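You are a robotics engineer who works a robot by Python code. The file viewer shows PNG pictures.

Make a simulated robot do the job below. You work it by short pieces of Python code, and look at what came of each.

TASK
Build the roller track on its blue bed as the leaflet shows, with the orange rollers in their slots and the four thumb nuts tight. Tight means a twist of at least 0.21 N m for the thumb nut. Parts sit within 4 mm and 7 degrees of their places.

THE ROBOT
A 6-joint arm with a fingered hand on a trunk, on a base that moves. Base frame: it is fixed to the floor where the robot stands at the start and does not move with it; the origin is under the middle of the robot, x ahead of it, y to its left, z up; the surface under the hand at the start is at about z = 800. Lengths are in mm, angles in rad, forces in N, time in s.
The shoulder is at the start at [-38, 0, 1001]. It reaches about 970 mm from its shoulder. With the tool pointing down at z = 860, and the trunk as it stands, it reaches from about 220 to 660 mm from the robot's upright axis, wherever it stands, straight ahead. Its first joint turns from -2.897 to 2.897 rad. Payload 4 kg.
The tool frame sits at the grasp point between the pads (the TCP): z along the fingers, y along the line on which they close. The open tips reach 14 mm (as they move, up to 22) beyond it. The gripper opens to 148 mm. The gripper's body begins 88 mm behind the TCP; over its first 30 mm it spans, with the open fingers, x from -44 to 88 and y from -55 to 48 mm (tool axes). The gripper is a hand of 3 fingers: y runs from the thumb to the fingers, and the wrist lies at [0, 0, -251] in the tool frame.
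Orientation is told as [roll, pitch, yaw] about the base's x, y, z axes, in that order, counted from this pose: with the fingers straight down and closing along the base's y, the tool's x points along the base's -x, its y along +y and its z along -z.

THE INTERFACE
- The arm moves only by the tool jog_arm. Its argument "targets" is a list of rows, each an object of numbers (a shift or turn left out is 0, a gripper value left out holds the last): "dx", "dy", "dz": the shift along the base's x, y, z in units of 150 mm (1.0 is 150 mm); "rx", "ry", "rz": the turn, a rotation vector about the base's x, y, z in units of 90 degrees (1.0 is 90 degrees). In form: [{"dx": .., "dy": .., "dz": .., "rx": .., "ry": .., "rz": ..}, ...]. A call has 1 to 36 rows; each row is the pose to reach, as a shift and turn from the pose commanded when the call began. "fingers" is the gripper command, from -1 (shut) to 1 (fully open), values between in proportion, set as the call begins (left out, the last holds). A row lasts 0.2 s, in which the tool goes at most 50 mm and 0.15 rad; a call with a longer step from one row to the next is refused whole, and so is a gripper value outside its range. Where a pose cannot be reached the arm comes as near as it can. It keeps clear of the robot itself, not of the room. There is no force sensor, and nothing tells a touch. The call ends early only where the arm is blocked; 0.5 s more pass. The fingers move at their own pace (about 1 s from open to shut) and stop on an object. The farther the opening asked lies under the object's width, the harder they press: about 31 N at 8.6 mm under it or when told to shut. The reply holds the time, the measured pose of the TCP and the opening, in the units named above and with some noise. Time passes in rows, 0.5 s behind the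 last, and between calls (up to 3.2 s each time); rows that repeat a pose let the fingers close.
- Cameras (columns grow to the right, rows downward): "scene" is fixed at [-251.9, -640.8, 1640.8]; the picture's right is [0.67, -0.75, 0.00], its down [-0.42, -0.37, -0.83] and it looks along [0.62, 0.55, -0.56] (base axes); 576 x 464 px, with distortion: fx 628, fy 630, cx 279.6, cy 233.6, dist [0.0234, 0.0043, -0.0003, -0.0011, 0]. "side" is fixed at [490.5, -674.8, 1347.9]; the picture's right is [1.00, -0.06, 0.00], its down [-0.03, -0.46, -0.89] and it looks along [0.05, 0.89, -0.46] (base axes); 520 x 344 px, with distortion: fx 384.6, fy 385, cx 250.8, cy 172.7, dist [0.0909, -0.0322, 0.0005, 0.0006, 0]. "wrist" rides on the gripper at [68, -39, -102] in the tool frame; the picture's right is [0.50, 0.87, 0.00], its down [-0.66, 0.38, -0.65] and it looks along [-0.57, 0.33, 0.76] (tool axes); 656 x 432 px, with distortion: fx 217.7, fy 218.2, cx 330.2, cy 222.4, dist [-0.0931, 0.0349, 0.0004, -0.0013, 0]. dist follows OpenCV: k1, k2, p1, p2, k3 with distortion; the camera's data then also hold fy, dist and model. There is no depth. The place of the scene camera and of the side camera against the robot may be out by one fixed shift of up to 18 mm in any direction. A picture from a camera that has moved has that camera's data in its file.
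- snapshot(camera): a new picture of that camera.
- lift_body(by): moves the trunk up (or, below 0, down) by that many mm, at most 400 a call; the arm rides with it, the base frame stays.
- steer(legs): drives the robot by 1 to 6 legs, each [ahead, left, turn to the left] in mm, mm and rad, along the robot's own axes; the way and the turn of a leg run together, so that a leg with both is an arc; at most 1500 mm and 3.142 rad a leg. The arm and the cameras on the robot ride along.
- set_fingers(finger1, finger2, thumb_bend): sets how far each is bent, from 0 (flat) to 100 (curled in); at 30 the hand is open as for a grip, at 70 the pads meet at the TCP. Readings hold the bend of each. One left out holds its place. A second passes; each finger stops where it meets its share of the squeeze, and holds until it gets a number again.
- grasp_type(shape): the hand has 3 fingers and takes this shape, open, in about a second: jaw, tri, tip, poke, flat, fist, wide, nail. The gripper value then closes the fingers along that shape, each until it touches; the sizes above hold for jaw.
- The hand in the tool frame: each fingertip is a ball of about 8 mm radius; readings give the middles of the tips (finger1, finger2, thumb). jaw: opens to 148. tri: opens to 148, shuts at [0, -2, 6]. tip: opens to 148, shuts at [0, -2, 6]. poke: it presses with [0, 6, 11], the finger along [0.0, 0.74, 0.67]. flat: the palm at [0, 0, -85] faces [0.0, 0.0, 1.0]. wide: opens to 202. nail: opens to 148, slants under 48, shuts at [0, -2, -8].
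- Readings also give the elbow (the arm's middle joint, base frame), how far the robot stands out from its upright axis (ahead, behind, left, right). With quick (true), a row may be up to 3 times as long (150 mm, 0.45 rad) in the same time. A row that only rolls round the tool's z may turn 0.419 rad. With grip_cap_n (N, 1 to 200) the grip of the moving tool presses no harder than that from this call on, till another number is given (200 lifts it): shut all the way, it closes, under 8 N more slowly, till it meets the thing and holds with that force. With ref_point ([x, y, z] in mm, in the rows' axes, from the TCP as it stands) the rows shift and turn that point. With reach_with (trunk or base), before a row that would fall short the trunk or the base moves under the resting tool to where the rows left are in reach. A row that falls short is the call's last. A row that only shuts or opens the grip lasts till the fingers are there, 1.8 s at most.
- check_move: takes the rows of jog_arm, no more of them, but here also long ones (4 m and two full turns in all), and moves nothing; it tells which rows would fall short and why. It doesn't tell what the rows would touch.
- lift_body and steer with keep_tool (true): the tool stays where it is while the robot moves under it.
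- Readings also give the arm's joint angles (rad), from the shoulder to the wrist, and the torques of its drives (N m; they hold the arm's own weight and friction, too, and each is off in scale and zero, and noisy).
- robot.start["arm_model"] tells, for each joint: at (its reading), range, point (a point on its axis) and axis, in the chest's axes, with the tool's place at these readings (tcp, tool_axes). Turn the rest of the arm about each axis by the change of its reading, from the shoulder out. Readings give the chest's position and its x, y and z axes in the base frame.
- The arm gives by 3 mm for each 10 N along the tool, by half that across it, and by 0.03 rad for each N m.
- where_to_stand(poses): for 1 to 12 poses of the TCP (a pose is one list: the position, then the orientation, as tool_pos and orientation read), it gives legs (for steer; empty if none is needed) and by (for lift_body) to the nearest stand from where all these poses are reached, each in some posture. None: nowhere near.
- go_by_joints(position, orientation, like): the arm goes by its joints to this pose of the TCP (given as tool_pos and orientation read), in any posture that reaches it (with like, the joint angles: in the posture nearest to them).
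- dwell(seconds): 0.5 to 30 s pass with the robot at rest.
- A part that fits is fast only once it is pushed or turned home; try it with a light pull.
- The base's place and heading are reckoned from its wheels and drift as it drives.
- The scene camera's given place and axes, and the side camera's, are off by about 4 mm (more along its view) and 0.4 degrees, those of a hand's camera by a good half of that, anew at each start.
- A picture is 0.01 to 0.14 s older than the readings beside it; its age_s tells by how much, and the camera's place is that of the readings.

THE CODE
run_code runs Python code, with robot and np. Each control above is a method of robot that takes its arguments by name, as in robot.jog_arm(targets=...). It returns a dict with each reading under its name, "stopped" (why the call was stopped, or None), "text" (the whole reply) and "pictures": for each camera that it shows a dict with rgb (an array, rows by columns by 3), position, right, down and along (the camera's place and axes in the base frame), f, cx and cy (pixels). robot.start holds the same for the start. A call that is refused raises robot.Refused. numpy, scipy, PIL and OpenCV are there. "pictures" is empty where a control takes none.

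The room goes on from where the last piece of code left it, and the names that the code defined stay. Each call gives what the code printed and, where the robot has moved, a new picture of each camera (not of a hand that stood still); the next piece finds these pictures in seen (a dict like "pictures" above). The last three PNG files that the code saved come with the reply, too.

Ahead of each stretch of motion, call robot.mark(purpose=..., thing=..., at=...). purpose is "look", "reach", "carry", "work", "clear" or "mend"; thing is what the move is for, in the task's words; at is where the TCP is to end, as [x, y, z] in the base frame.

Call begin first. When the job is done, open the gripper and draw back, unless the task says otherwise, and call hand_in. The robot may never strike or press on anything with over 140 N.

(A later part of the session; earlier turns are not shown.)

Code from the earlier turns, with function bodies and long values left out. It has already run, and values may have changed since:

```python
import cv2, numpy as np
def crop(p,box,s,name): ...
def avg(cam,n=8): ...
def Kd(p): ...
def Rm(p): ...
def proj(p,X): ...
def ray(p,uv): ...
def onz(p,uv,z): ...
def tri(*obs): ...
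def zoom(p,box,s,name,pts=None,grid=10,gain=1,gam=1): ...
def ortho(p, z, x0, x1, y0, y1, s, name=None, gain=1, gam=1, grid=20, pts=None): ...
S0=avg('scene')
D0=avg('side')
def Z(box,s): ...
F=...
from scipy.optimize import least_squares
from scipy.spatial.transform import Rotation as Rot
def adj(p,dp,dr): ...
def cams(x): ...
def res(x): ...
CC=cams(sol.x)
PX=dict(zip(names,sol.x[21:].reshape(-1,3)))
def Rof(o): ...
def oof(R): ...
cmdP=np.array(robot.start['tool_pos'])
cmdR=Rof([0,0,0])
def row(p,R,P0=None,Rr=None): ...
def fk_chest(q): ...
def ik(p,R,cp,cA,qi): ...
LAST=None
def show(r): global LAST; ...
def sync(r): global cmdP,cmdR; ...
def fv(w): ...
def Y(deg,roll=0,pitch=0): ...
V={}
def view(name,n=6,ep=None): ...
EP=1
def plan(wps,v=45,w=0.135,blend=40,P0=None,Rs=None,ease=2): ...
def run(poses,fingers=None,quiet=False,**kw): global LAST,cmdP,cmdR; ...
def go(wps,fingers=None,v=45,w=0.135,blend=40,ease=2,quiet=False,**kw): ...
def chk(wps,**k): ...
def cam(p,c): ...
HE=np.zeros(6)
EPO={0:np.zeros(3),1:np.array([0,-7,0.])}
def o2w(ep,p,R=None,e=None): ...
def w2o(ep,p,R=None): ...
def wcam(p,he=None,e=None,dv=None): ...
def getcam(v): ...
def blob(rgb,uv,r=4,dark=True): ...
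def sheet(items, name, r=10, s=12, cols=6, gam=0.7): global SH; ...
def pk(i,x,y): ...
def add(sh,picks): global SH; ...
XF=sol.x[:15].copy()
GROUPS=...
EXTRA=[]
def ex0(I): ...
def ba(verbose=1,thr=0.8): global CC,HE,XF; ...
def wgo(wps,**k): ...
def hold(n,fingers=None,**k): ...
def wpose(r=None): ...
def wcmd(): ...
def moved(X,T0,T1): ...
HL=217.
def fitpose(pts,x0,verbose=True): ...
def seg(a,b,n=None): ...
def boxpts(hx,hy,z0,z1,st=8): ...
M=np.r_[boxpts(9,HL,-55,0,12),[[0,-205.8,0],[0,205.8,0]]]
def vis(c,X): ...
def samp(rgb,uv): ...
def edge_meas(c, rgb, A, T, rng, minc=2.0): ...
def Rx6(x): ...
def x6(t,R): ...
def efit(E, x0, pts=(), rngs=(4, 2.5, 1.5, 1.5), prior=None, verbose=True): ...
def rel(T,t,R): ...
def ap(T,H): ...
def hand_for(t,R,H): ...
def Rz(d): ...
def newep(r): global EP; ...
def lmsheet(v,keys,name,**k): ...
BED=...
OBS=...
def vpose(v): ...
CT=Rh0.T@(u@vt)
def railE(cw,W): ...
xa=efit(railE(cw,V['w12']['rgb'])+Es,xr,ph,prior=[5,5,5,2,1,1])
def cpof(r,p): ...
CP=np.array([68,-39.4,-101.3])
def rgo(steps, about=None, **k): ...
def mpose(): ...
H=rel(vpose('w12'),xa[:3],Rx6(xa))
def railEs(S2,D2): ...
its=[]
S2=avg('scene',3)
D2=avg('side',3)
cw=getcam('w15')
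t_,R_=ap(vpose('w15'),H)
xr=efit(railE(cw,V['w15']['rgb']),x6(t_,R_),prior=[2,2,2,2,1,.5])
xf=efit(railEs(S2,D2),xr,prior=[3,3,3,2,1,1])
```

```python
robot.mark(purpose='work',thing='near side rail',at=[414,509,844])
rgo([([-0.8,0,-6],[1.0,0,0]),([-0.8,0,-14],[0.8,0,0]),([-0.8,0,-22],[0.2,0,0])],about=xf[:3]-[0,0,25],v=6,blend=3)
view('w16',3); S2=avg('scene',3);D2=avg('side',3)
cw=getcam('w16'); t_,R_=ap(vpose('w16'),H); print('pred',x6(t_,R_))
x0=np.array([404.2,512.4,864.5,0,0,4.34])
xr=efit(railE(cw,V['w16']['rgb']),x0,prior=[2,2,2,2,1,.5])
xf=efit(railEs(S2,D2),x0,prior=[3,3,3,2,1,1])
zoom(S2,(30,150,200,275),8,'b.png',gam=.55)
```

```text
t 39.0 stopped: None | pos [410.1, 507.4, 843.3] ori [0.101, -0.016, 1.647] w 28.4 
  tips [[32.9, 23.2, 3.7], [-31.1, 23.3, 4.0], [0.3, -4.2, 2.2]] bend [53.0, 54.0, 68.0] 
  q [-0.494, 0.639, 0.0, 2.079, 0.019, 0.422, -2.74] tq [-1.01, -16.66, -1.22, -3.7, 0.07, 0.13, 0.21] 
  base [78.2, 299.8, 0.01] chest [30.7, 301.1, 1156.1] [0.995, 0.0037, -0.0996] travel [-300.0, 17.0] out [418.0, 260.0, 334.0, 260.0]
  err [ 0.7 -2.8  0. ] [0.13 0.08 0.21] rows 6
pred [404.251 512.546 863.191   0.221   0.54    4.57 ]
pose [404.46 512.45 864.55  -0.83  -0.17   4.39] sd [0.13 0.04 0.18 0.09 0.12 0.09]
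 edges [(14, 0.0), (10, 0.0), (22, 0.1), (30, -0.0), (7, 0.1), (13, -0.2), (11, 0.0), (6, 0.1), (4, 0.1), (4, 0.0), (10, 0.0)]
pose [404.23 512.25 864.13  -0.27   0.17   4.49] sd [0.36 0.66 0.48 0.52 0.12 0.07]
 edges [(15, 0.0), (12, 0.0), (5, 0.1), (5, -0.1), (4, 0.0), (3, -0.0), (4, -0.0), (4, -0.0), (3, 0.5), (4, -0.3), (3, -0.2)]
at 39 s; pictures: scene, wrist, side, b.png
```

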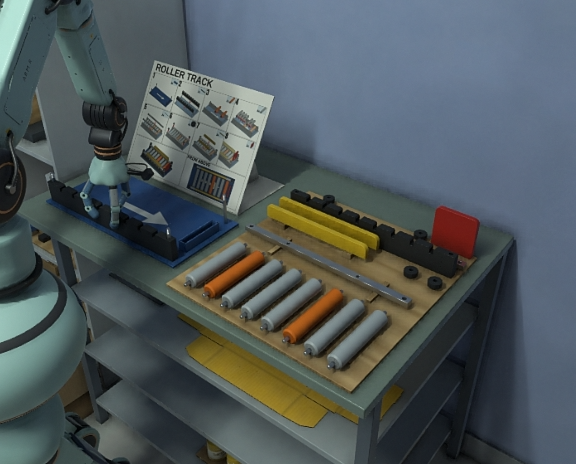

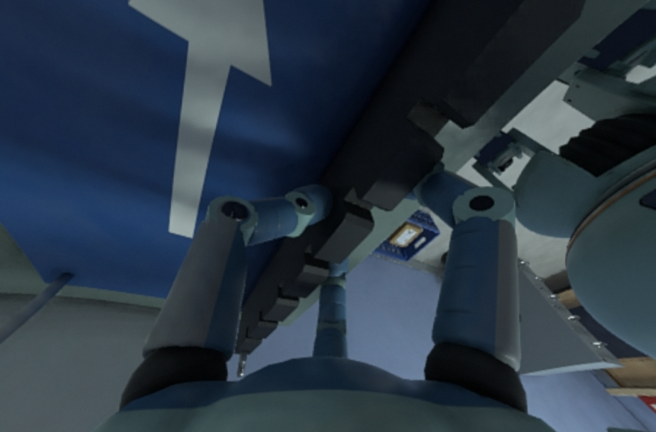

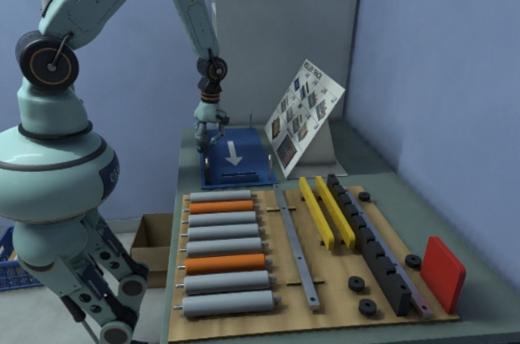

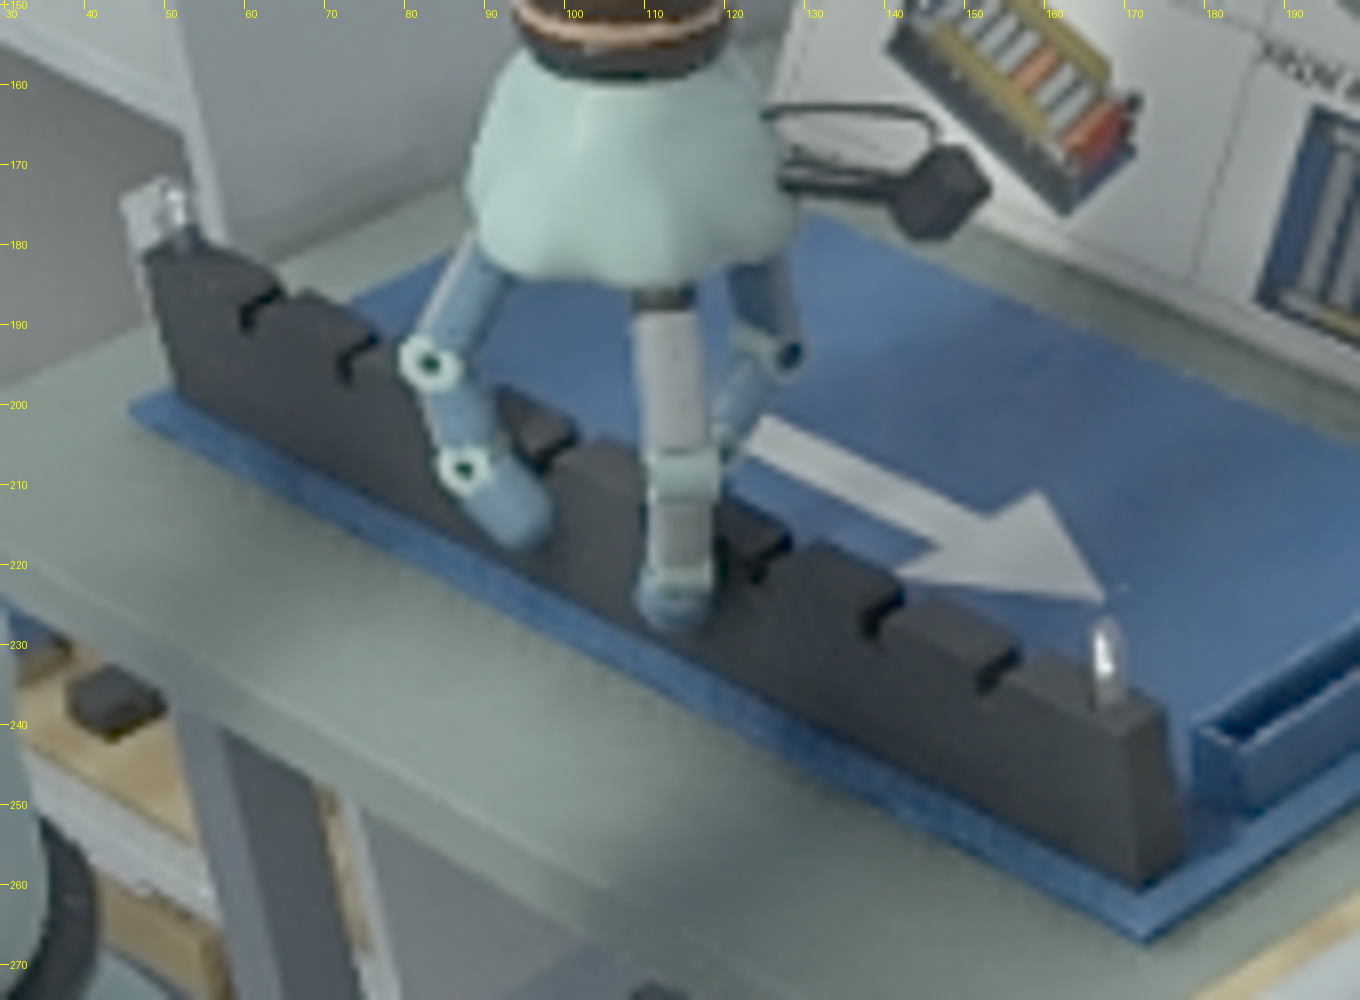

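```python
def base_w():
    cp=np.array(LAST['chest position']); bo=np.array(LAST['robot x, y, heading']); cA=np.array(LAST['chest axes'])
    th=np.arctan2(-cA[1][0],cA[1][1])
    return o2w(EP,[bo[0],bo[1],0]), th+EPO[EP][2]
def drive(to,th_to=0):
    bw,th=base_w(); dB=np.array([to[0],to[1],0])-bw; leg=Rz(-np.degrees(th))@dB
    r=robot.steer(legs=[[float(leg[0]),float(leg[1]),0]]); show(r); newep(r)
    global cmdP,cmdR
    cmdP,cmdR=w2o(EP,*mpose())
    return r
p,R=wcmd()
robot.mark(purpose='clear',thing='near side rail',at=list(p+[0,0,80]))
hold(2,fingers=96,quiet=True)
uB=PX['railB_L']-PX['railB_R']; uB/=np.linalg.norm(uB); cB=(PX['railB_L']+PX['railB_R'])/2; yB=np.degrees(np.arctan2(-uB[0],uB[1])); print(cB,yB)
RB=Y(-90+yB); gB=cB-uB*61-RB[:,1]*6.5; gB[2]=849
dB=np.array([98,60,0])-base_w()[0]; hv=gB-dB; hv[2]=925; print(gB,hv)
wp=[(p+[0,0,75],R),([560,380,960],Y(10)),(hv,RB)]
print(chk([w2o(EP,*w) for w in wp]))
robot.mark(purpose='reach',thing='far side rail',at=list(gB))
wgo(wp,v=40,blend=25)
drive([98,60])
view('w17')
SA=lmsheet('w17',['railB_R','strA_R','strA_r','strB_R','strB_r','nut2','nut3','nut4','brd_FR','brd_NR'],'a.png',r=16,s=10,cols=4)
```

```text
err [ 0.6 -2.8  0. ] [-0.05  0.13  0.21] rows 2
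[768.054  25.51  862.839] 2.740175368821556
[764.478 -35.731 849.   ] [748.506 207.217 925.   ]
would fall short: row 20 (row 20: joint 6 at its end (1 is at the shoulder); short by 12.0 mm and 3.456 rad; another posture of the arm reaches the last pose; with reach_with the robot looks for a place from which the rows are in reach)
t 46.5 stopped: None | pos [745.7, 202.4, 924.4] ori [-0.006, 0.003, -1.516] w 99.1 
  tips [[48.7, 27.9, 5.5], [-49.3, 28.4, 6.1], [0.0, -55.7, 6.3]] bend [44.0, 44.0, 43.0] 
  q [0.147, 1.063, 0.0, 0.787, 0.017, 1.199, -0.202] tq [0.38, -22.97, -1.24, -6.42, -0.06, -0.1, 0.18] 
  base [78.1, 299.7, 0.01] chest [29.3, 299.9, 1156.4] [0.995, 0.0037, -0.0994] travel [-300.0, 17.0] out [723.0, 260.0, 334.0, 260.0]
  err [ 0.8 -3.7 -0.6] [0.15 0.35 0.23] rows 28
t 49.5 stopped: None | pos [761.8, -40.0, 924.1] ori [-0.004, 0.004, -1.514] w 99.1 
  tips [[48.7, 27.9, 5.5], [-49.3, 28.4, 6.1], [0.0, -55.7, 6.3]] bend [44.0, 44.0, 43.0] 
  q [0.147, 1.059, 0.0, 0.794, 0.017, 1.194, -0.204] tq [-0.03, -22.74, -1.24, -6.78, -0.09, -0.07, 0.12] 
  base [92.9, 53.0, 0.008] chest [45.8, 55.8, 1155.1] [0.995, 0.0048, -0.0993] travel [-300.0, 17.0] out [723.0, 260.0, 334.0, 260.0]
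at 50 s; pictures: scene, wrist, side, a.png
```

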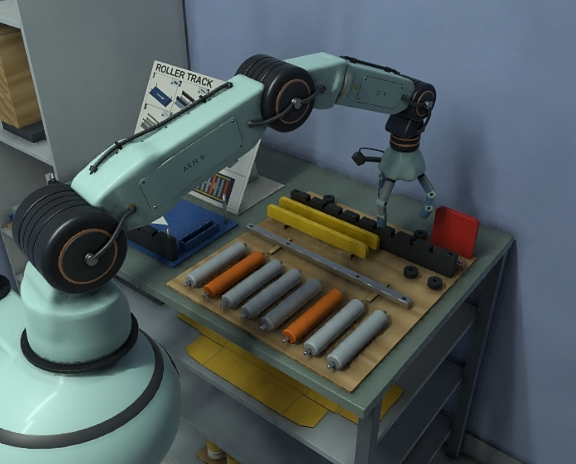

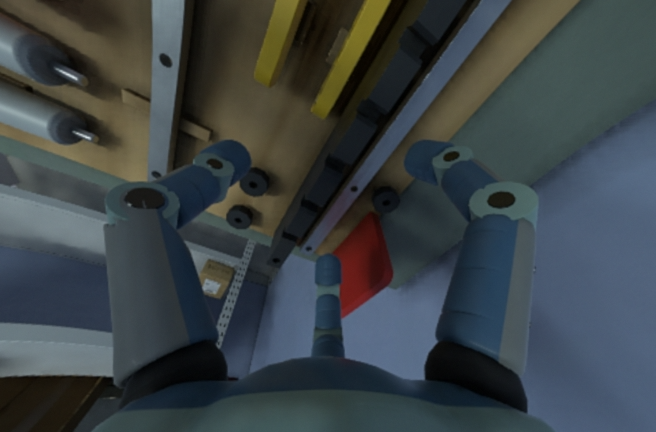

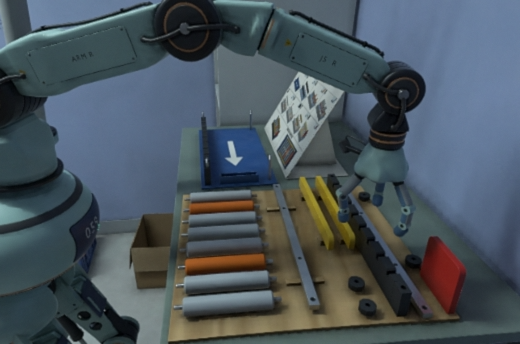

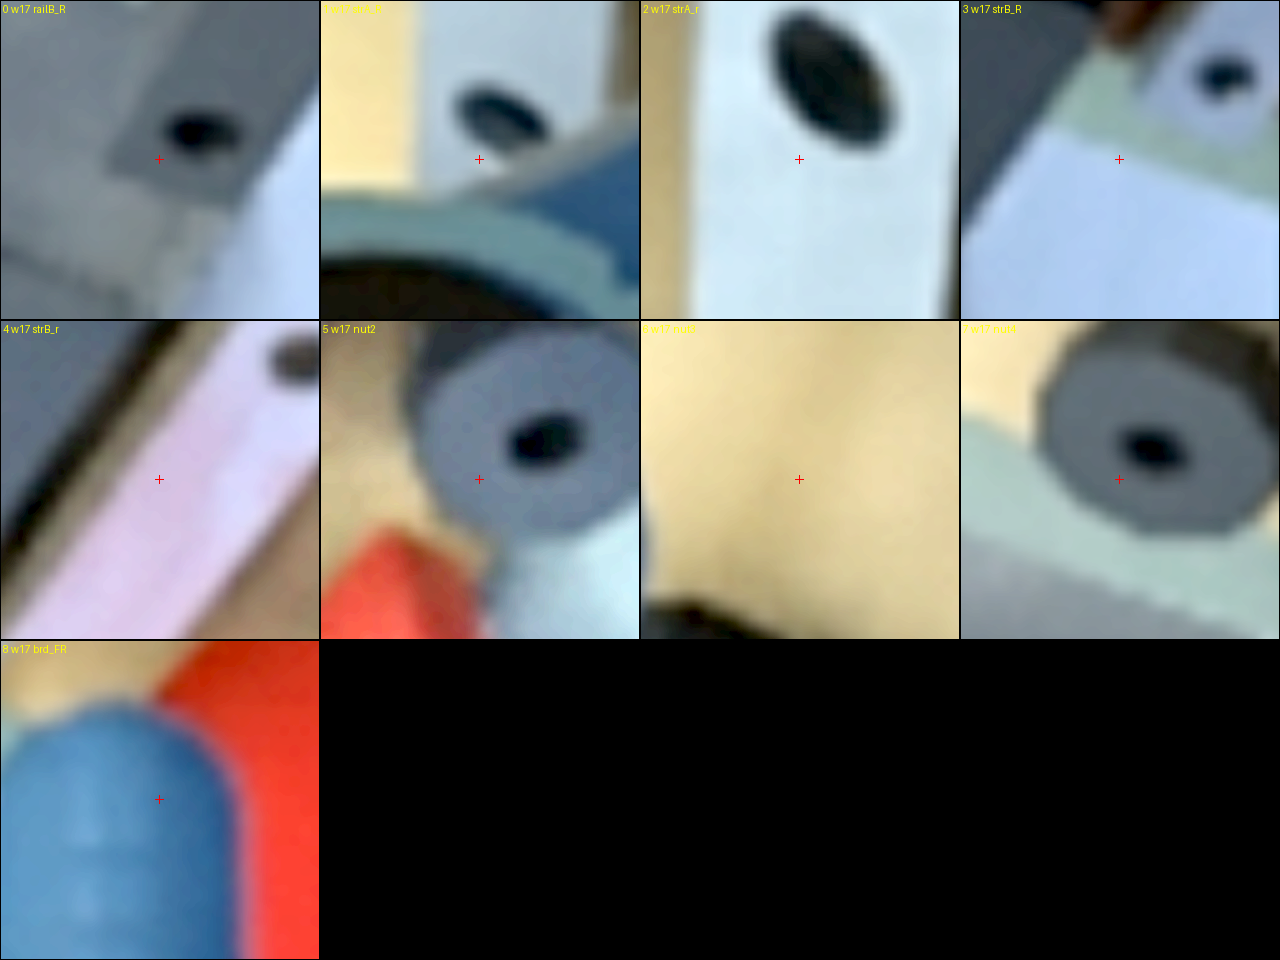

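```python
import inspect
add(SA,{0:(202,134),1:(504,119),2:(832,81),3:(1226,79),4:(300,363),5:(546,441),7:(1152,450)})
OBS=[o for o in OBS if not(o[0]=='d' and o[1]=='strB_r' and False)]
uv=blob(V['w17']['rgb'],(256,184),4); PX['nut3b']=onz(getcam('w17'),uv,826.5); OBS.append(('w17','nut3b',uv)); GROUPS[4].append('nut3b')
D3=avg('side',5);S3=avg('scene',5)
OBS.append(('d','nut3b',blob(D3['rgb'],(356.5,281.5),2.5))); OBS.append(('s','nut3b',blob(S3['rgb'],(410,269.3),2.5)))
DVS=np.array([.8,.8,.6,.0015,.0015,.0025])
def ba(verbose=1,thr=0.9):
    global HE,XF,CC
    vs=sorted({o[0] for o in OBS}-{'s','d'}); eps=sorted({V[v]['ep'] for v in vs}-{0}); lm=sorted({o[1] for o in OBS})
    li={k:i for i,k in enumerate(lm)}
    by={v:([li[o[1]] for o in OBS if o[0]==v],np.array([o[2] for o in OBS if o[0]==v]),np.array([o[3] if len(o)>3 else .35 for o in OBS if o[0]==v])) for v in vs+['s','d']}
    x0=np.r_[XF,HE,np.ravel([EPO[e] for e in eps]),np.ravel([V[v].get('dv',np.zeros(6)) for v in vs]),np.ravel([PX[k] for k in lm])]
    a=21;b=a+3*len(eps);c=b+6*len(vs)
    def un(x):
        E={0:np.zeros(3)};E.update({e:x[a+3*i:a+3*i+3] for i,e in enumerate(eps)})
        cs=dict(s=adj(S0,x[0:3]+x[3:6],x[6:9]),d=adj(D0,x[0:3]+x[9:12],x[12:15]))
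        for i,v in enumerate(vs): cs[v]=wcam(V[v],x[15:21],E[V[v]['ep']],x[b+6*i:b+6*i+6])
        return E,cs,x[c:].reshape(-1,3)
    def res(x):
        E,cs,X=un(x); r=[]
        for v,(ii,uv,sg) in by.items(): r.append(((proj(cs[v],X[ii])-uv)/sg[:,None]).ravel())
        r+=[x[0:3]/10,x[3:6]/3,x[6:9]/.005,x[9:12]/3,x[12:15]/.005,x[15:18]/1.5,x[18:21]/.004]
        r.append((x[a:b].reshape(-1,3)/[30,30,.04]).ravel())
        r.append((x[b:c].reshape(-1,6)/DVS).ravel())
        I=lambda k:X[li[k]]
        for g in GROUPS:
            z=np.array([I(k)[2] for k in g if k in li])
            if len(z): r.append((z-z.mean())/.2)
        for f in EXTRA: r.append(np.array(f(I)))
        r.append((x[c:]-x0[c:])/100)
        return np.concatenate(r)
    s=least_squares(res,x0,loss='soft_l1',x_scale='jac',max_nfev=25)
    x=s.x; E,cs,X=un(x); XF=x[:15]; HE=x[15:21]; EPO.update(E); CC['s']=cs['s'];CC['d']=cs['d']
    for i,v in enumerate(vs): V[v]['dv']=x[b+6*i:b+6*i+6]
    PX.update({k:X[li[k]] for k in lm})
    print('cost',s.cost,'HE',HE[:3],np.degrees(HE[3:])); print('EP',{e:(np.round(EPO[e][:2],1).tolist(),float(round(np.degrees(EPO[e][2]),2))) for e in eps})
    for o in OBS:
        e=proj(cs[o[0]],PX[o[1]])-o[2]
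        if np.linalg.norm(e)>thr: print('  big',o[0],o[1],np.round(e,1))
    if verbose>0:
        for v in vs: print(v,np.round(V[v]['dv'][:3],1),np.round(np.degrees(V[v]['dv'][3:]),2))
    if verbose>1:
        for k in lm: print(k,np.round(PX[k],1))
ba(2)
uB=PX['railB_L']-PX['railB_R']; uB/=np.linalg.norm(uB); cB=(PX['railB_L']+PX['railB_R'])/2
ortho(getcam('w17'),cB[2],680,860,-200,100,4.8,'a.png',gam=.55,pts=[cB+uB*t for t in np.arange(-164.5,165,23.5)])
print(vpose('w17'),wcmd())
```

```text
cost 113.9774153363464 HE [1.391 0.421 0.292] [-0.037  0.294  0.126]
EP {1: ([1.0, -4.0], -0.19), 2: ([4.5, 2.3], -0.12), 3: ([3.5, 1.1], -0.71)}
  big w0 railB_L [-1.4 -0.3]
  big d strB_R [-0.1 -3.8]
  big w0 nut1 [-0.1  1.2]
  big d strB_r [-0.7 -3.5]
  big w1 stNR_t [-1.1  0.8]
  big w2 arr_tip [-0.9  0.1]
  big w2 stFR_b [1.1 0.3]
  big w12 stFL_b [ 1.  -0.4]
  big w12 stNL_t [-0.1  1.9]
  big s bed_FL [-1.3 -0.1]
  big w17 strB_R [-0.1  2.4]
w0 [ 0.  -0.   0.2] [ 0.02 -0.04 -0.  ]
w1 [ 0.1  0.2 -0.1] [-0.05  0.01  0.05]
w12 [0.  0.  0.4] [-0.02  0.01 -0.  ]
w17 [ 0.   0.  -0.2] [ 0.   -0.01 -0.  ]
w2 [-0.1 -0.2 -0.2] [-0.02  0.03 -0.03]
arr_far [529.2 482.9 809.6]
arr_near [468.1 478.7 809.7]
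arr_tf [497.8 621.2 809.7]
arr_tip [502.2 415.3 809.7]
arr_tn [478.1 619.3 809.7]
bed_FL [586.8 755.3 809.7]
bed_FR [620.8 295.7 809.6]
bed_NL [368.3 740.2 809.6]
bed_NR [403.4 279.8 809.6]
brd_FL [855.9 271.1 808.2]
brd_FR [ 877.1 -198.2  808.2]
brd_NL [355.3 248.2 808.2]
brd_NR [ 377.9 -223.3  808.2]
nut1 [838.  191.2 826.4]
nut2 [853.7 -66.  826.5]
nut3 [720.3 -79.  826.5]
nut3b [ 719.2 -124.8  826.4]
nut4 [ 720.6 -181.8  826.5]
railA_L [657.7 221.3 863.3]
railA_R [ 675.8 -190.1  863.3]
railB_L [758.3 230.8 863.4]
railB_R [ 777.8 -180.7  863.4]
stFL_b [569.6 731.1 809.8]
stFL_t [569.6 731.1 889. ]
stFR_b [600.7 320.4 809.6]
stFR_t [600.5 320.5 889.2]
stNL_b [389.3 717.4 809.7]
stNL_t [389.2 717.3 889. ]
stNR_b [420.3 306.7 809.7]
stNR_t [420.3 306.8 889.1]
strA_L [613.1 245.4 827. ]
strA_R [ 627.1 -166.3  827.1]
strA_l [617.2 134.  827.1]
strA_r [623.7 -55.2 827. ]
strB_R [ 819.5 -183.7  826.9]
strB_l [801.8 105.1 827. ]
strB_r [812.9 -72.3 826.9]
(array([764.79 , -47.786, 924.298]), array([[-0.046,  0.999, -0.003],
       [ 0.999,  0.046,  0.001],
       [ 0.002, -0.003, -1.   ]])) (array([764.767, -47.791, 924.458]), array([[-0.046,  0.999, -0.004],
       [ 0.999,  0.046,  0.001],
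       [ 0.002, -0.003, -1.   ]]))
at 50 s; pictures: a.png
```

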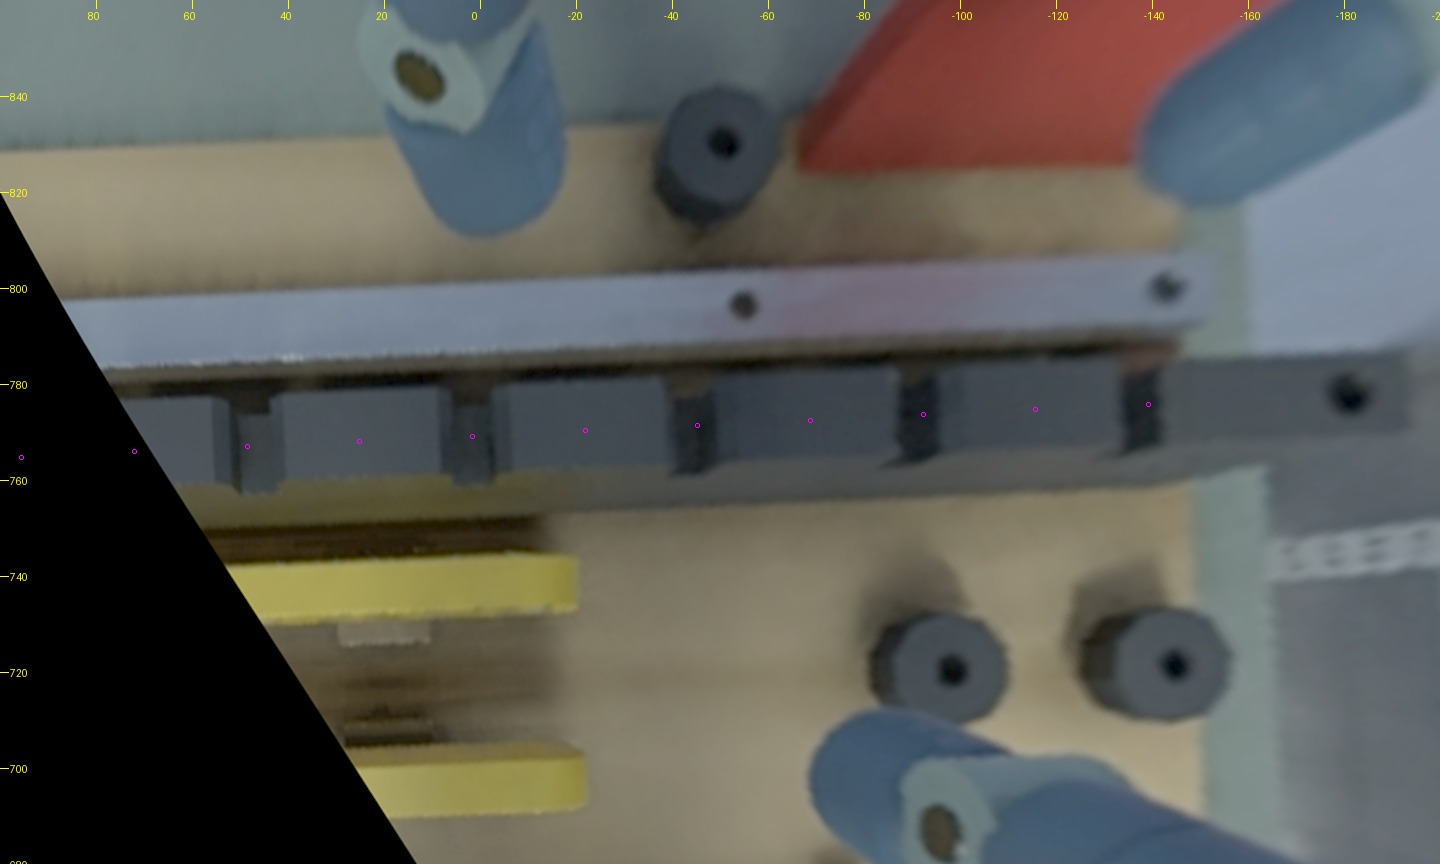

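```python
GROUPS[1]=['strA_L','strA_l','strA_r','strA_R']; OBS.append(('s','strB_R',np.array(F['strB_R']['s']))); GROUPS.append(['strB_R','strB_r','strB_l'])
ba(0); print([np.round(PX[k],1) for k in GROUPS[-1]])
uB=PX['railB_L']-PX['railB_R']; uB/=np.linalg.norm(uB); cB=(PX['railB_L']+PX['railB_R'])/2; yB=np.degrees(np.arctan2(-uB[0],uB[1])); print(cB,yB)
RB=Y(-90+yB); gB=cB-uB*62-RB[:,1]*6.5; gB[2]=849; print(gB)
cmdP,cmdR=w2o(EP,*vpose('w17'))
wgo([(gB+[0,0,35],RB),(gB,RB)],v=25,blend=10)
view('w18',4)
print(vpose('w18'))
ortho(getcam('w18'),cB[2],700,820,-200,100,4.8,'a.png',gam=.55,pts=[cB+uB*t for t in np.arange(-164.5,165,23.5)])
```

```text
cost 83.15017722946288 HE [1.308 0.471 0.352] [-0.005  0.336  0.12 ]
EP {1: ([1.2, -3.9], -0.2), 2: ([3.9, 2.9], -0.17), 3: ([2.1, -2.5], -0.35)}
  big w0 railB_L [-1.4 -0.3]
  big w0 strA_L [0.4 0.8]
  big w0 nut1 [0.  1.2]
  big w1 stNR_t [-1.1  0.8]
  big w2 arr_tip [-0.9  0.1]
  big w2 stFR_b [1.1 0.3]
  big w12 stFL_b [ 1.  -0.3]
  big w12 stNL_t [-0.1  1.9]
  big s bed_FL [-1.3 -0.2]
[array([ 820.7, -185.4,  819.2]), array([815.1, -74. , 819.2]), array([805.9, 114.5, 819.2])]
[768.223  25.344 862.874] 2.7319956352795427
[764.686 -36.896 849.   ]
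t 51.1 stopped: None | pos [762.6, -29.8, 848.5] ori [-0.004, 0.004, -1.514] w 99.1 
  tips [[48.7, 27.9, 5.5], [-49.3, 28.4, 6.1], [0.0, -55.7, 6.3]] bend [44.0, 44.0, 43.0] 
  q [0.129, 1.171, 0.0, 0.787, 0.017, 1.089, -0.188] tq [0.15, -23.67, -1.35, -6.33, -0.12, -0.16, 0.1] 
  base [92.9, 52.8, 0.008] chest [45.7, 56.0, 1155.1] [0.9951, 0.0048, -0.0992] travel [-300.0, 17.0] out [723.0, 260.0, 334.0, 260.0]
  err [-0.5  0.5 -0.5] [0.22 0.24 0.18] rows 6
(array([764.044, -35.062, 849.182]), array([[-0.052,  0.999, -0.004],
       [ 0.999,  0.052,  0.002],
       [ 0.002, -0.004, -1.   ]]))
at 51 s; pictures: scene, wrist, side, a.png
```

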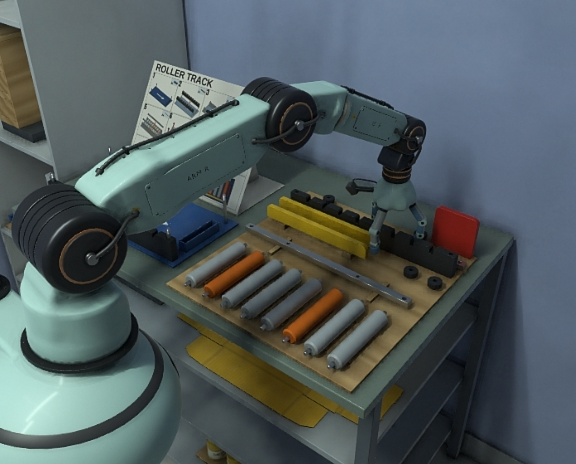

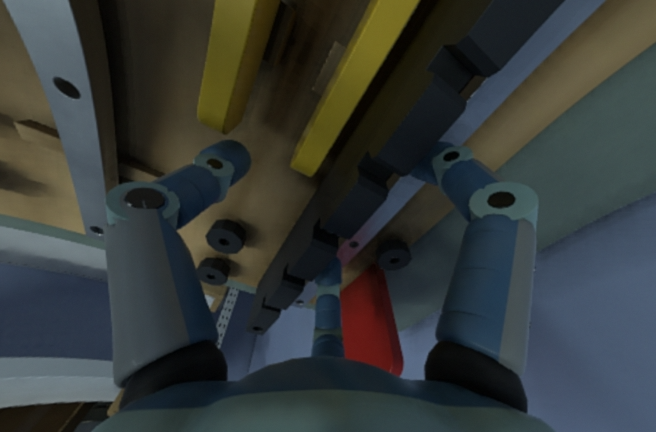

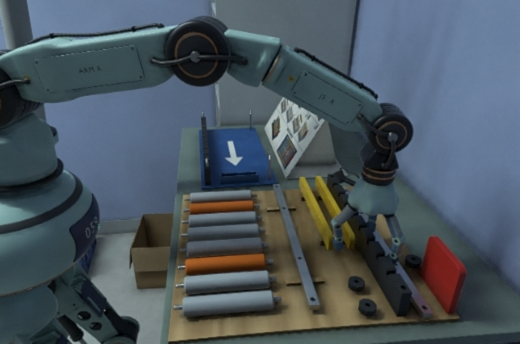

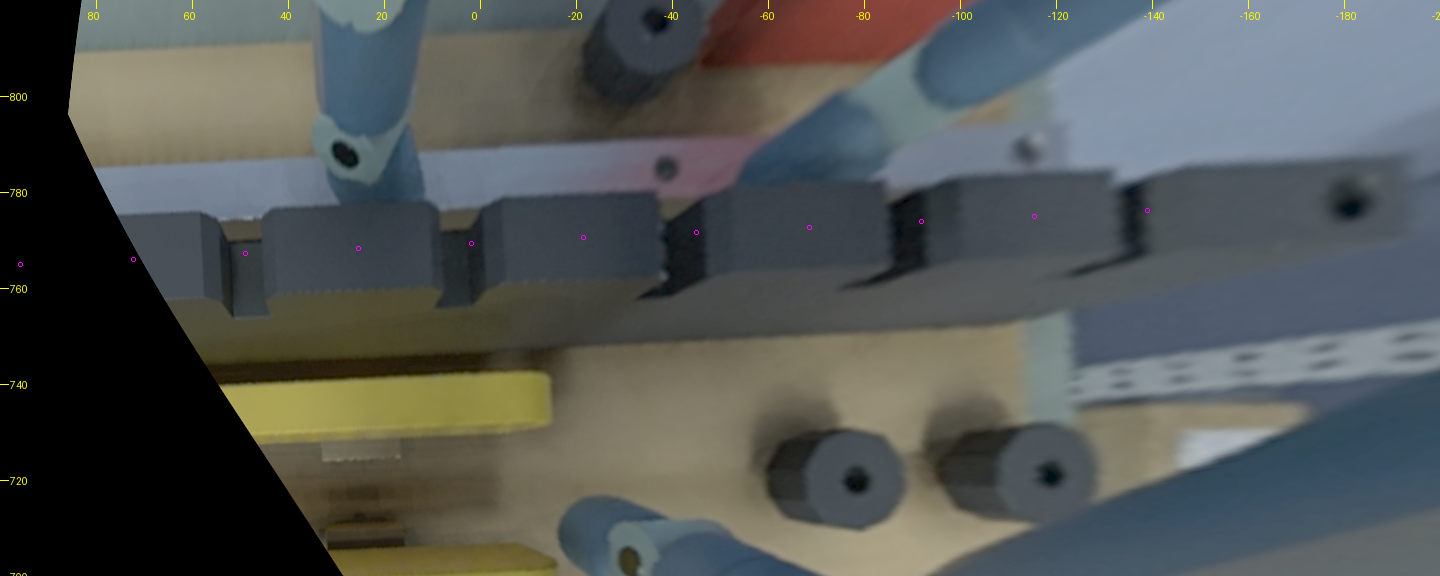

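```python
r=robot.set_fingers(finger1=57.8,finger2=57.8,thumb_bend=71); show(r)
robot.mark(purpose='carry',thing='far side rail',at=[583,464,849])
Tg=mpose(); HB=rel(Tg,cB,Rz(yB))
rgo([([0,0,22],[0,0,0])],v=10)
view('w19',4); S2=avg('scene',4);D2=avg('side',4)
cw=getcam('w19'); t_,R_=ap(vpose('w19'),HB); print(x6(t_,R_))
zoom(V['w19'],(220,0,590,380),3.3,'a.png',gam=.5,pts=vis(cw,M@R_.T+t_),grid=20)
zoom(S2,(280,165,470,290),7,'c.png',gam=.55,pts=vis(CC['s'],M@R_.T+t_))
zoom(D2,(310,150,430,320),7,'b.png',gam=.55,pts=vis(CC['d'],M@R_.T+t_))
```

```text
t 52.4 stopped: None | pos [761.3, -29.8, 849.0] ori [-0.003, 0.004, -1.515] w 21.8 
  tips [[23.8, 18.5, 6.2], [-26.4, 19.1, 6.6], [0.4, -9.8, 6.7]] bend [58.0, 57.0, 70.0] 
  q [0.131, 1.173, 0.0, 0.784, 0.017, 1.089, -0.187] tq [0.12, -23.7, -1.33, -6.89, -0.06, -0.09, 0.03] 
  base [92.9, 52.8, 0.008] chest [45.7, 55.9, 1155.1] [0.995, 0.0048, -0.0993] travel [-300.0, 17.0] out [720.0, 260.0, 334.0, 260.0]
t 53.9 stopped: None | pos [762.2, -31.8, 872.0] ori [0.004, 0.003, -1.525] w 32.7 
  tips [[39.0, 19.6, 6.8], [-27.0, 23.8, 5.2], [-0.1, -8.0, 4.9]] bend [50.0, 55.0, 69.0] 
  q [0.131, 1.127, 0.0, 0.81, 0.019, 1.103, -0.18] tq [-0.3, -24.37, -1.32, -6.8, -0.57, 0.2, -0.29] 
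  base [93.0, 52.8, 0.008] chest [46.1, 55.9, 1155.1] [0.995, 0.0048, -0.0995] travel [-300.0, 17.0] out [722.0, 260.0, 334.0, 260.0]
  err [-0.9 -1.5  1. ] [ 0.18 -0.22 -0.45] rows 4
[769.663  24.783 885.992  -0.388  -0.043   2.096]
at 54 s; pictures: scene, wrist, side, a.png, c.png, b.png
```

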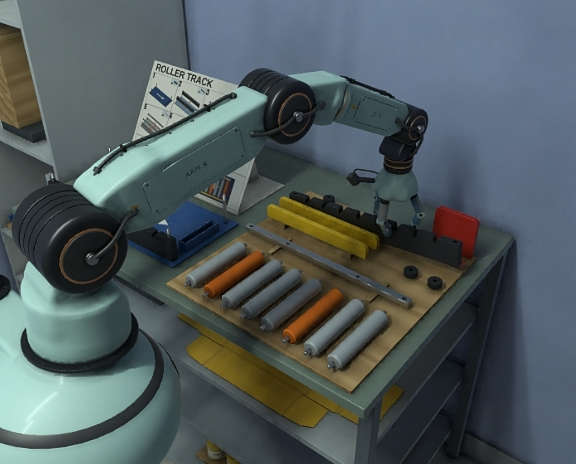

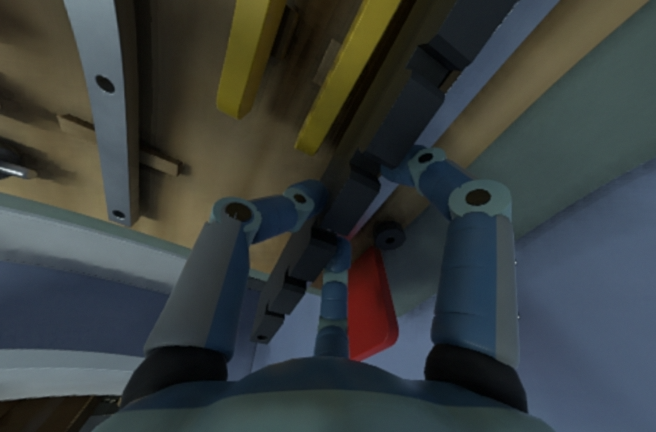

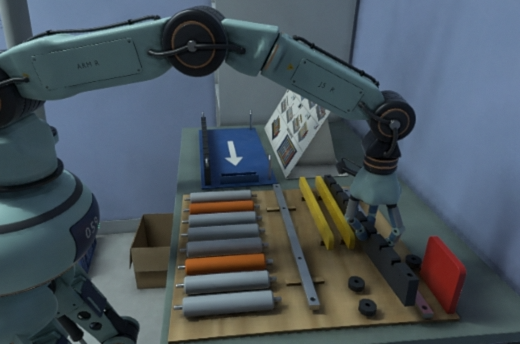

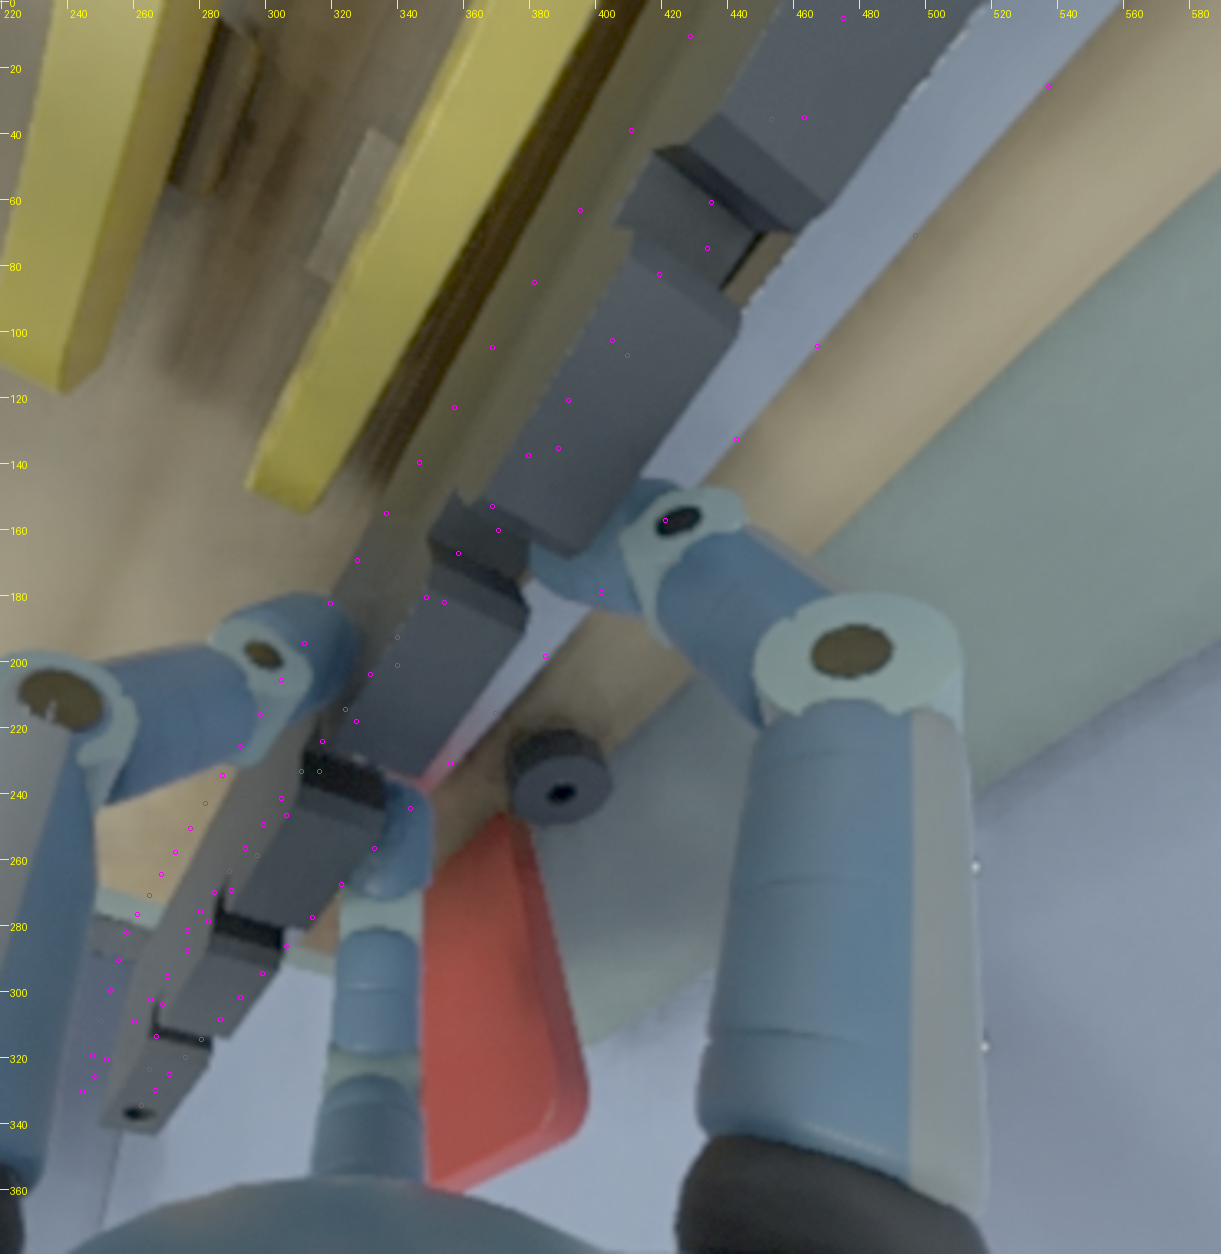

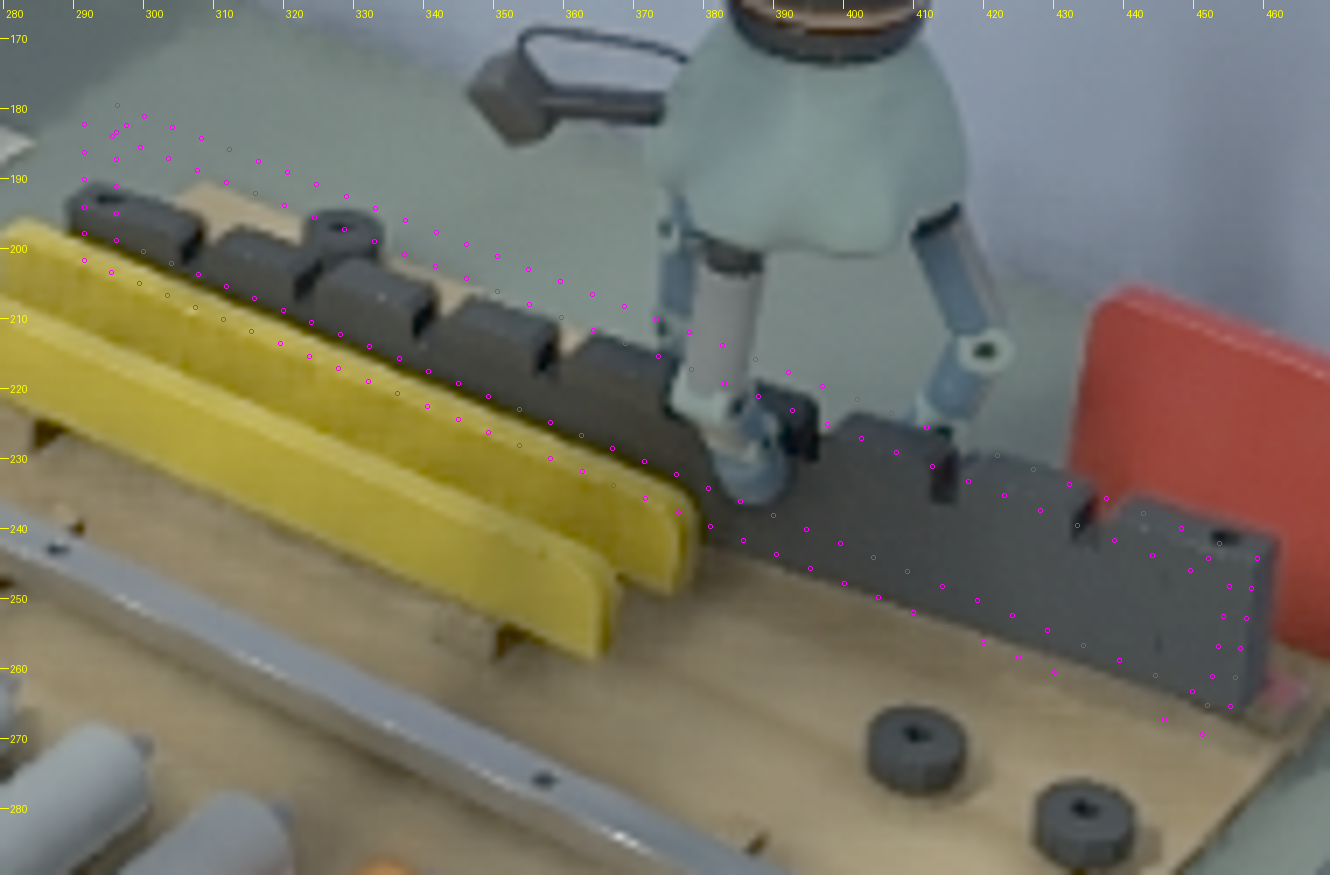

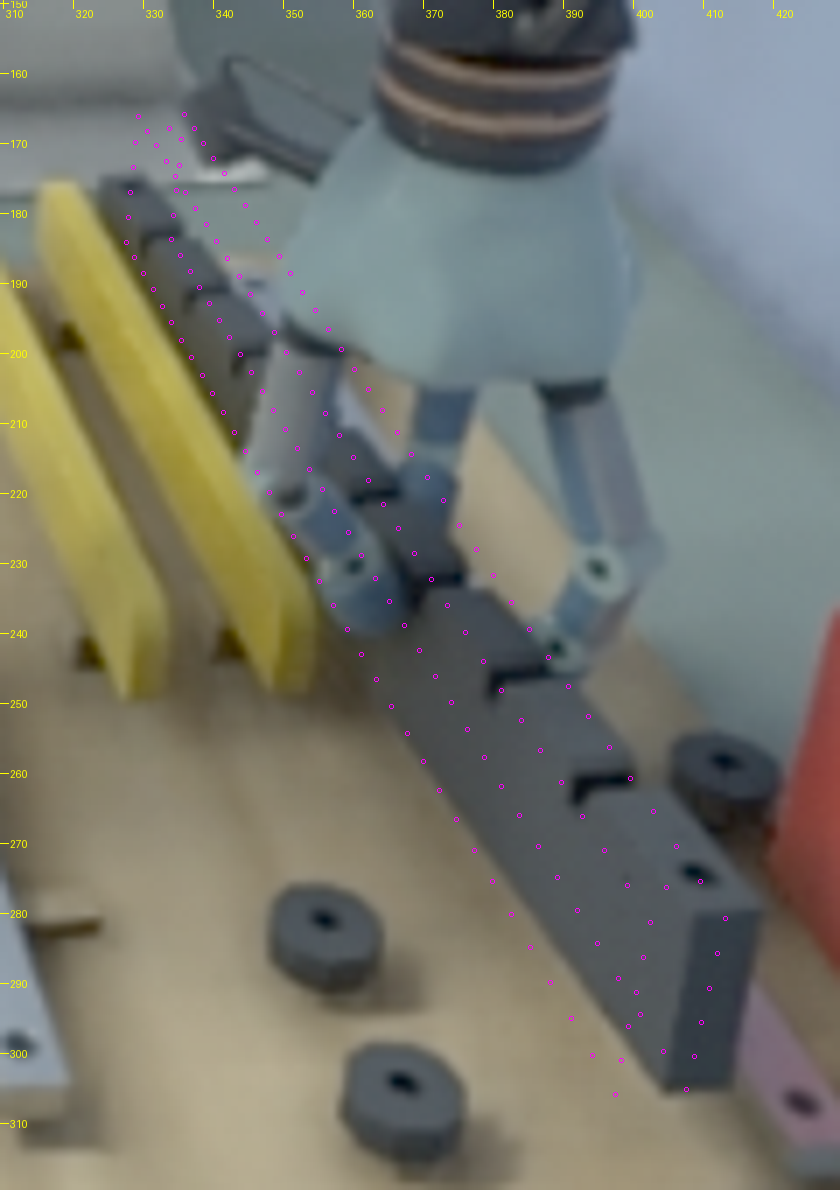

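```python
a=Z((280,165),7);b=Z((310,150),7);c=Z((220,0),3.3)
pts=[(CC['s'],[0,-205.8,0],a(1226,537)),(CC['s'],[0,205.8,0],a(109,198)),(CC['d'],[0,-205.8,0],b(697,874)),(CC['d'],[0,205.8,0],b(124,185)),(cw,[0,-205.8,0],c(137,1113)),
(CC['d'],[-9,-HL,0],b(697,912)),(CC['d'],[9,-HL,0],b(763,908)),(CC['d'],[-9,-HL,-55],b(662,1093)),(CC['d'],[9,-HL,-55],b(730,1090)),(CC['s'],[9,-HL,0],a(1281,539)),(CC['s'],[-9,-HL,-55],a(1240,716)),
(cw,[-9,30.5,0],c(720,113)),(cw,[9,30.5,0],c(830,206)),(cw,[9,16.5,0],c(742,315)),(cw,[9,-16.5,0],c(570,558))]
t_,R_=fitpose(pts,x6(t_,R_))
def railEB(cw,W,o=0):
    return [(cw,W,[-9,-20+o,-55],[-9,40+o,-55]),(cw,W,[-9,-190,-55],[-9,-130,-55]),(cw,W,[-9,33+o,0],[-9,42+o,0]),(cw,W,[9,33+o,0],[9,42+o,0]),(cw,W,[9,-5+o,0],[9,14+o,0]),(cw,W,[9,-61,0],[9,-33,0]),(cw,W,[9,-155,0],[9,-127,0]),(cw,W,[9,-210,0],[9,-175,0]),(cw,W,[-7,30.5,0],[7,30.5,0])]
xr=efit(railEB(cw,V['w19']['rgb']),x6(t_,R_),pts[:5]); t_,R_=xr[:3],Rx6(xr)
for m in([-9,HL,-55],[9,HL,-55],[-9,HL,0],[-9,-HL,-55],[9,-HL,-55],[0,-61,-20]): print(m,R_@m+t_)
p,R=vpose('w19'); print((np.array(LAST['fingertips'])@R.T+p-t_)@R_)
ortho(getcam('w2'),815,700,830,-30,270,4.5,'a.png',gam=.55)
```

```text
[765.81  23.25 879.36  -1.13  -3.16   5.11] 
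 [[-0.2, -0.1], [-0.8, -1.4], [0.3, -0.1], [0.7, -1.5], [1.7, -1.7], [-1.3, -0.5], [-0.3, -1.1], [-0.3, -0.5], [0.1, -1.2], [-1.2, -0.8], [-1.4, -0.3], [-2.9, -0.5], [-0.3, 1.5], [-0.1, 5.4], [3.4, -0.4]]
pose [766.21  23.94 878.62  -0.2   -3.91   4.84] sd [0.11 0.07 0.23 0.08 0.08 0.04]
 edges [(30, 0.0), (14, -0.1), (8, 0.0), (12, -0.1), (16, -0.0), (15, 0.0), (7, 0.1), (6, 0.1), (11, 0.1)]
 pts [[-0.6, -0.8], [-0.6, -0.5], [-0.1, -1.3], [1.0, -0.5], [1.0, -0.1]]
[-9, 217.0, -55] [739.5   235.191 808.938]
[9, 217.0, -55] [757.435 236.712 809.001]
[-9, 217.0, 0] [738.99  238.908 863.81 ]
[-9, -217.0, -55] [ 775.996 -196.26   838.503]
[9, -217.0, -55] [ 793.931 -194.739  838.567]
[0, -61, -20] [771.521 -38.05  862.826]
[[ 15.407 -20.893 -15.085]
 [ 16.626 -86.965 -18.113]
 [-13.928 -58.748 -15.837]]
at 54 s; pictures: a.png
```

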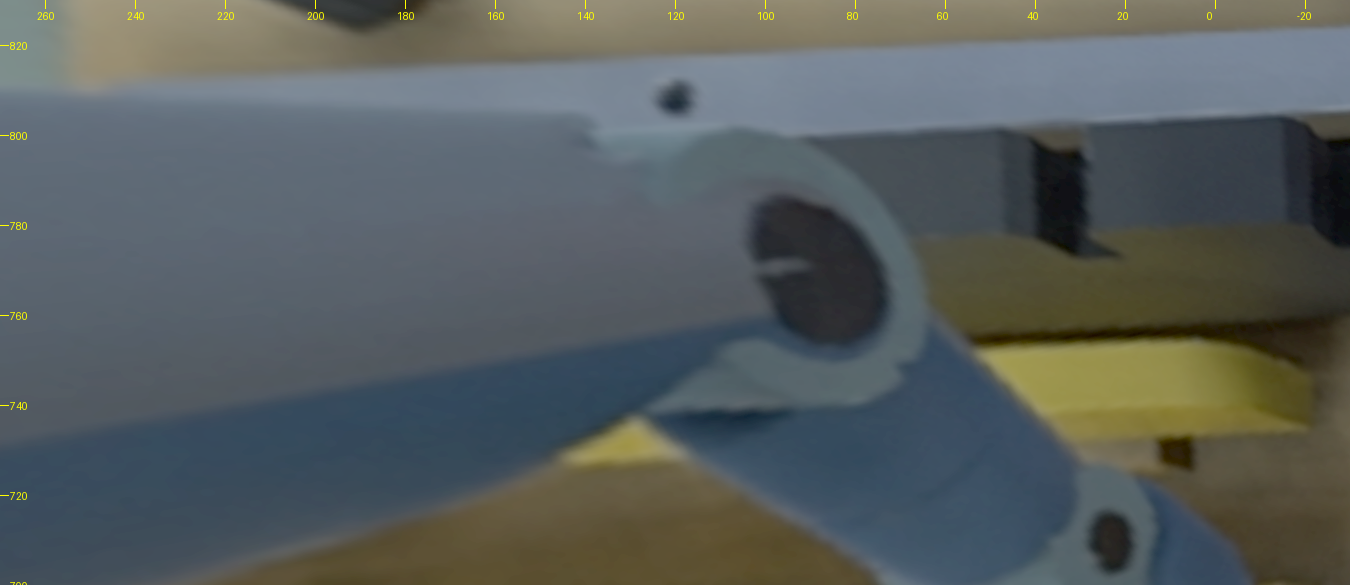

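```python
robot.mark(purpose='mend',thing='far side rail',at=list(gB-uB*62))
rgo([(-uB*25+[0,0,-6],[0,0,-1.5]),(-uB*60+[0,0,-16],[0,0,-1.5]),(-uB*62+[0,0,-20],[0,0,-1.5])],v=14,blend=5)
view('w20',3)
hold(2,fingers=96,quiet=True)
view('w21',3); S2=avg('scene',3);D2=avg('side',3)
cw=getcam('w21')
x0=np.r_[cB-uB*62,0,0,3.2]
zoom(V['w21'],(220,0,590,380),3.3,'a.png',gam=.5,pts=vis(cw,M@Rx6(x0).T+x0[:3]),grid=20)
zoom(S2,(280,165,500,300),6,'c.png',gam=.55,pts=vis(CC['s'],M@Rx6(x0).T+x0[:3]))
zoom(D2,(310,150,450,344),6,'b.png',gam=.55,pts=vis(CC['d'],M@Rx6(x0).T+x0[:3]))
```

```text
t 55.8 stopped: None | pos [768.6, -91.8, 857.1] ori [0.012, -0.001, -1.542] w 29.8 
  tips [[34.0, 18.0, 11.9], [-27.6, 17.6, 8.6], [0.4, -8.5, 3.4]] bend [52.0, 55.0, 68.0] 
  q [0.216, 1.222, 0.0, 0.656, 0.026, 1.154, -0.25] tq [2.13, -16.82, -1.23, -3.15, -0.98, 0.33, 0.23] 
  base [93.0, 52.8, 0.008] chest [45.4, 56.3, 1155.2] [0.9951, 0.0048, -0.0987] travel [-300.0, 17.0] out [724.0, 260.0, 335.0, 260.0]
  err [2.2 0.4 6.1] [-0.04 -0.69  0.07] rows 7
  err [-0.5 -1.  -0.6] [ 0.   -0.17  0.01] rows 2
at 57 s; pictures: scene, wrist, side, a.png, c.png, b.png
```

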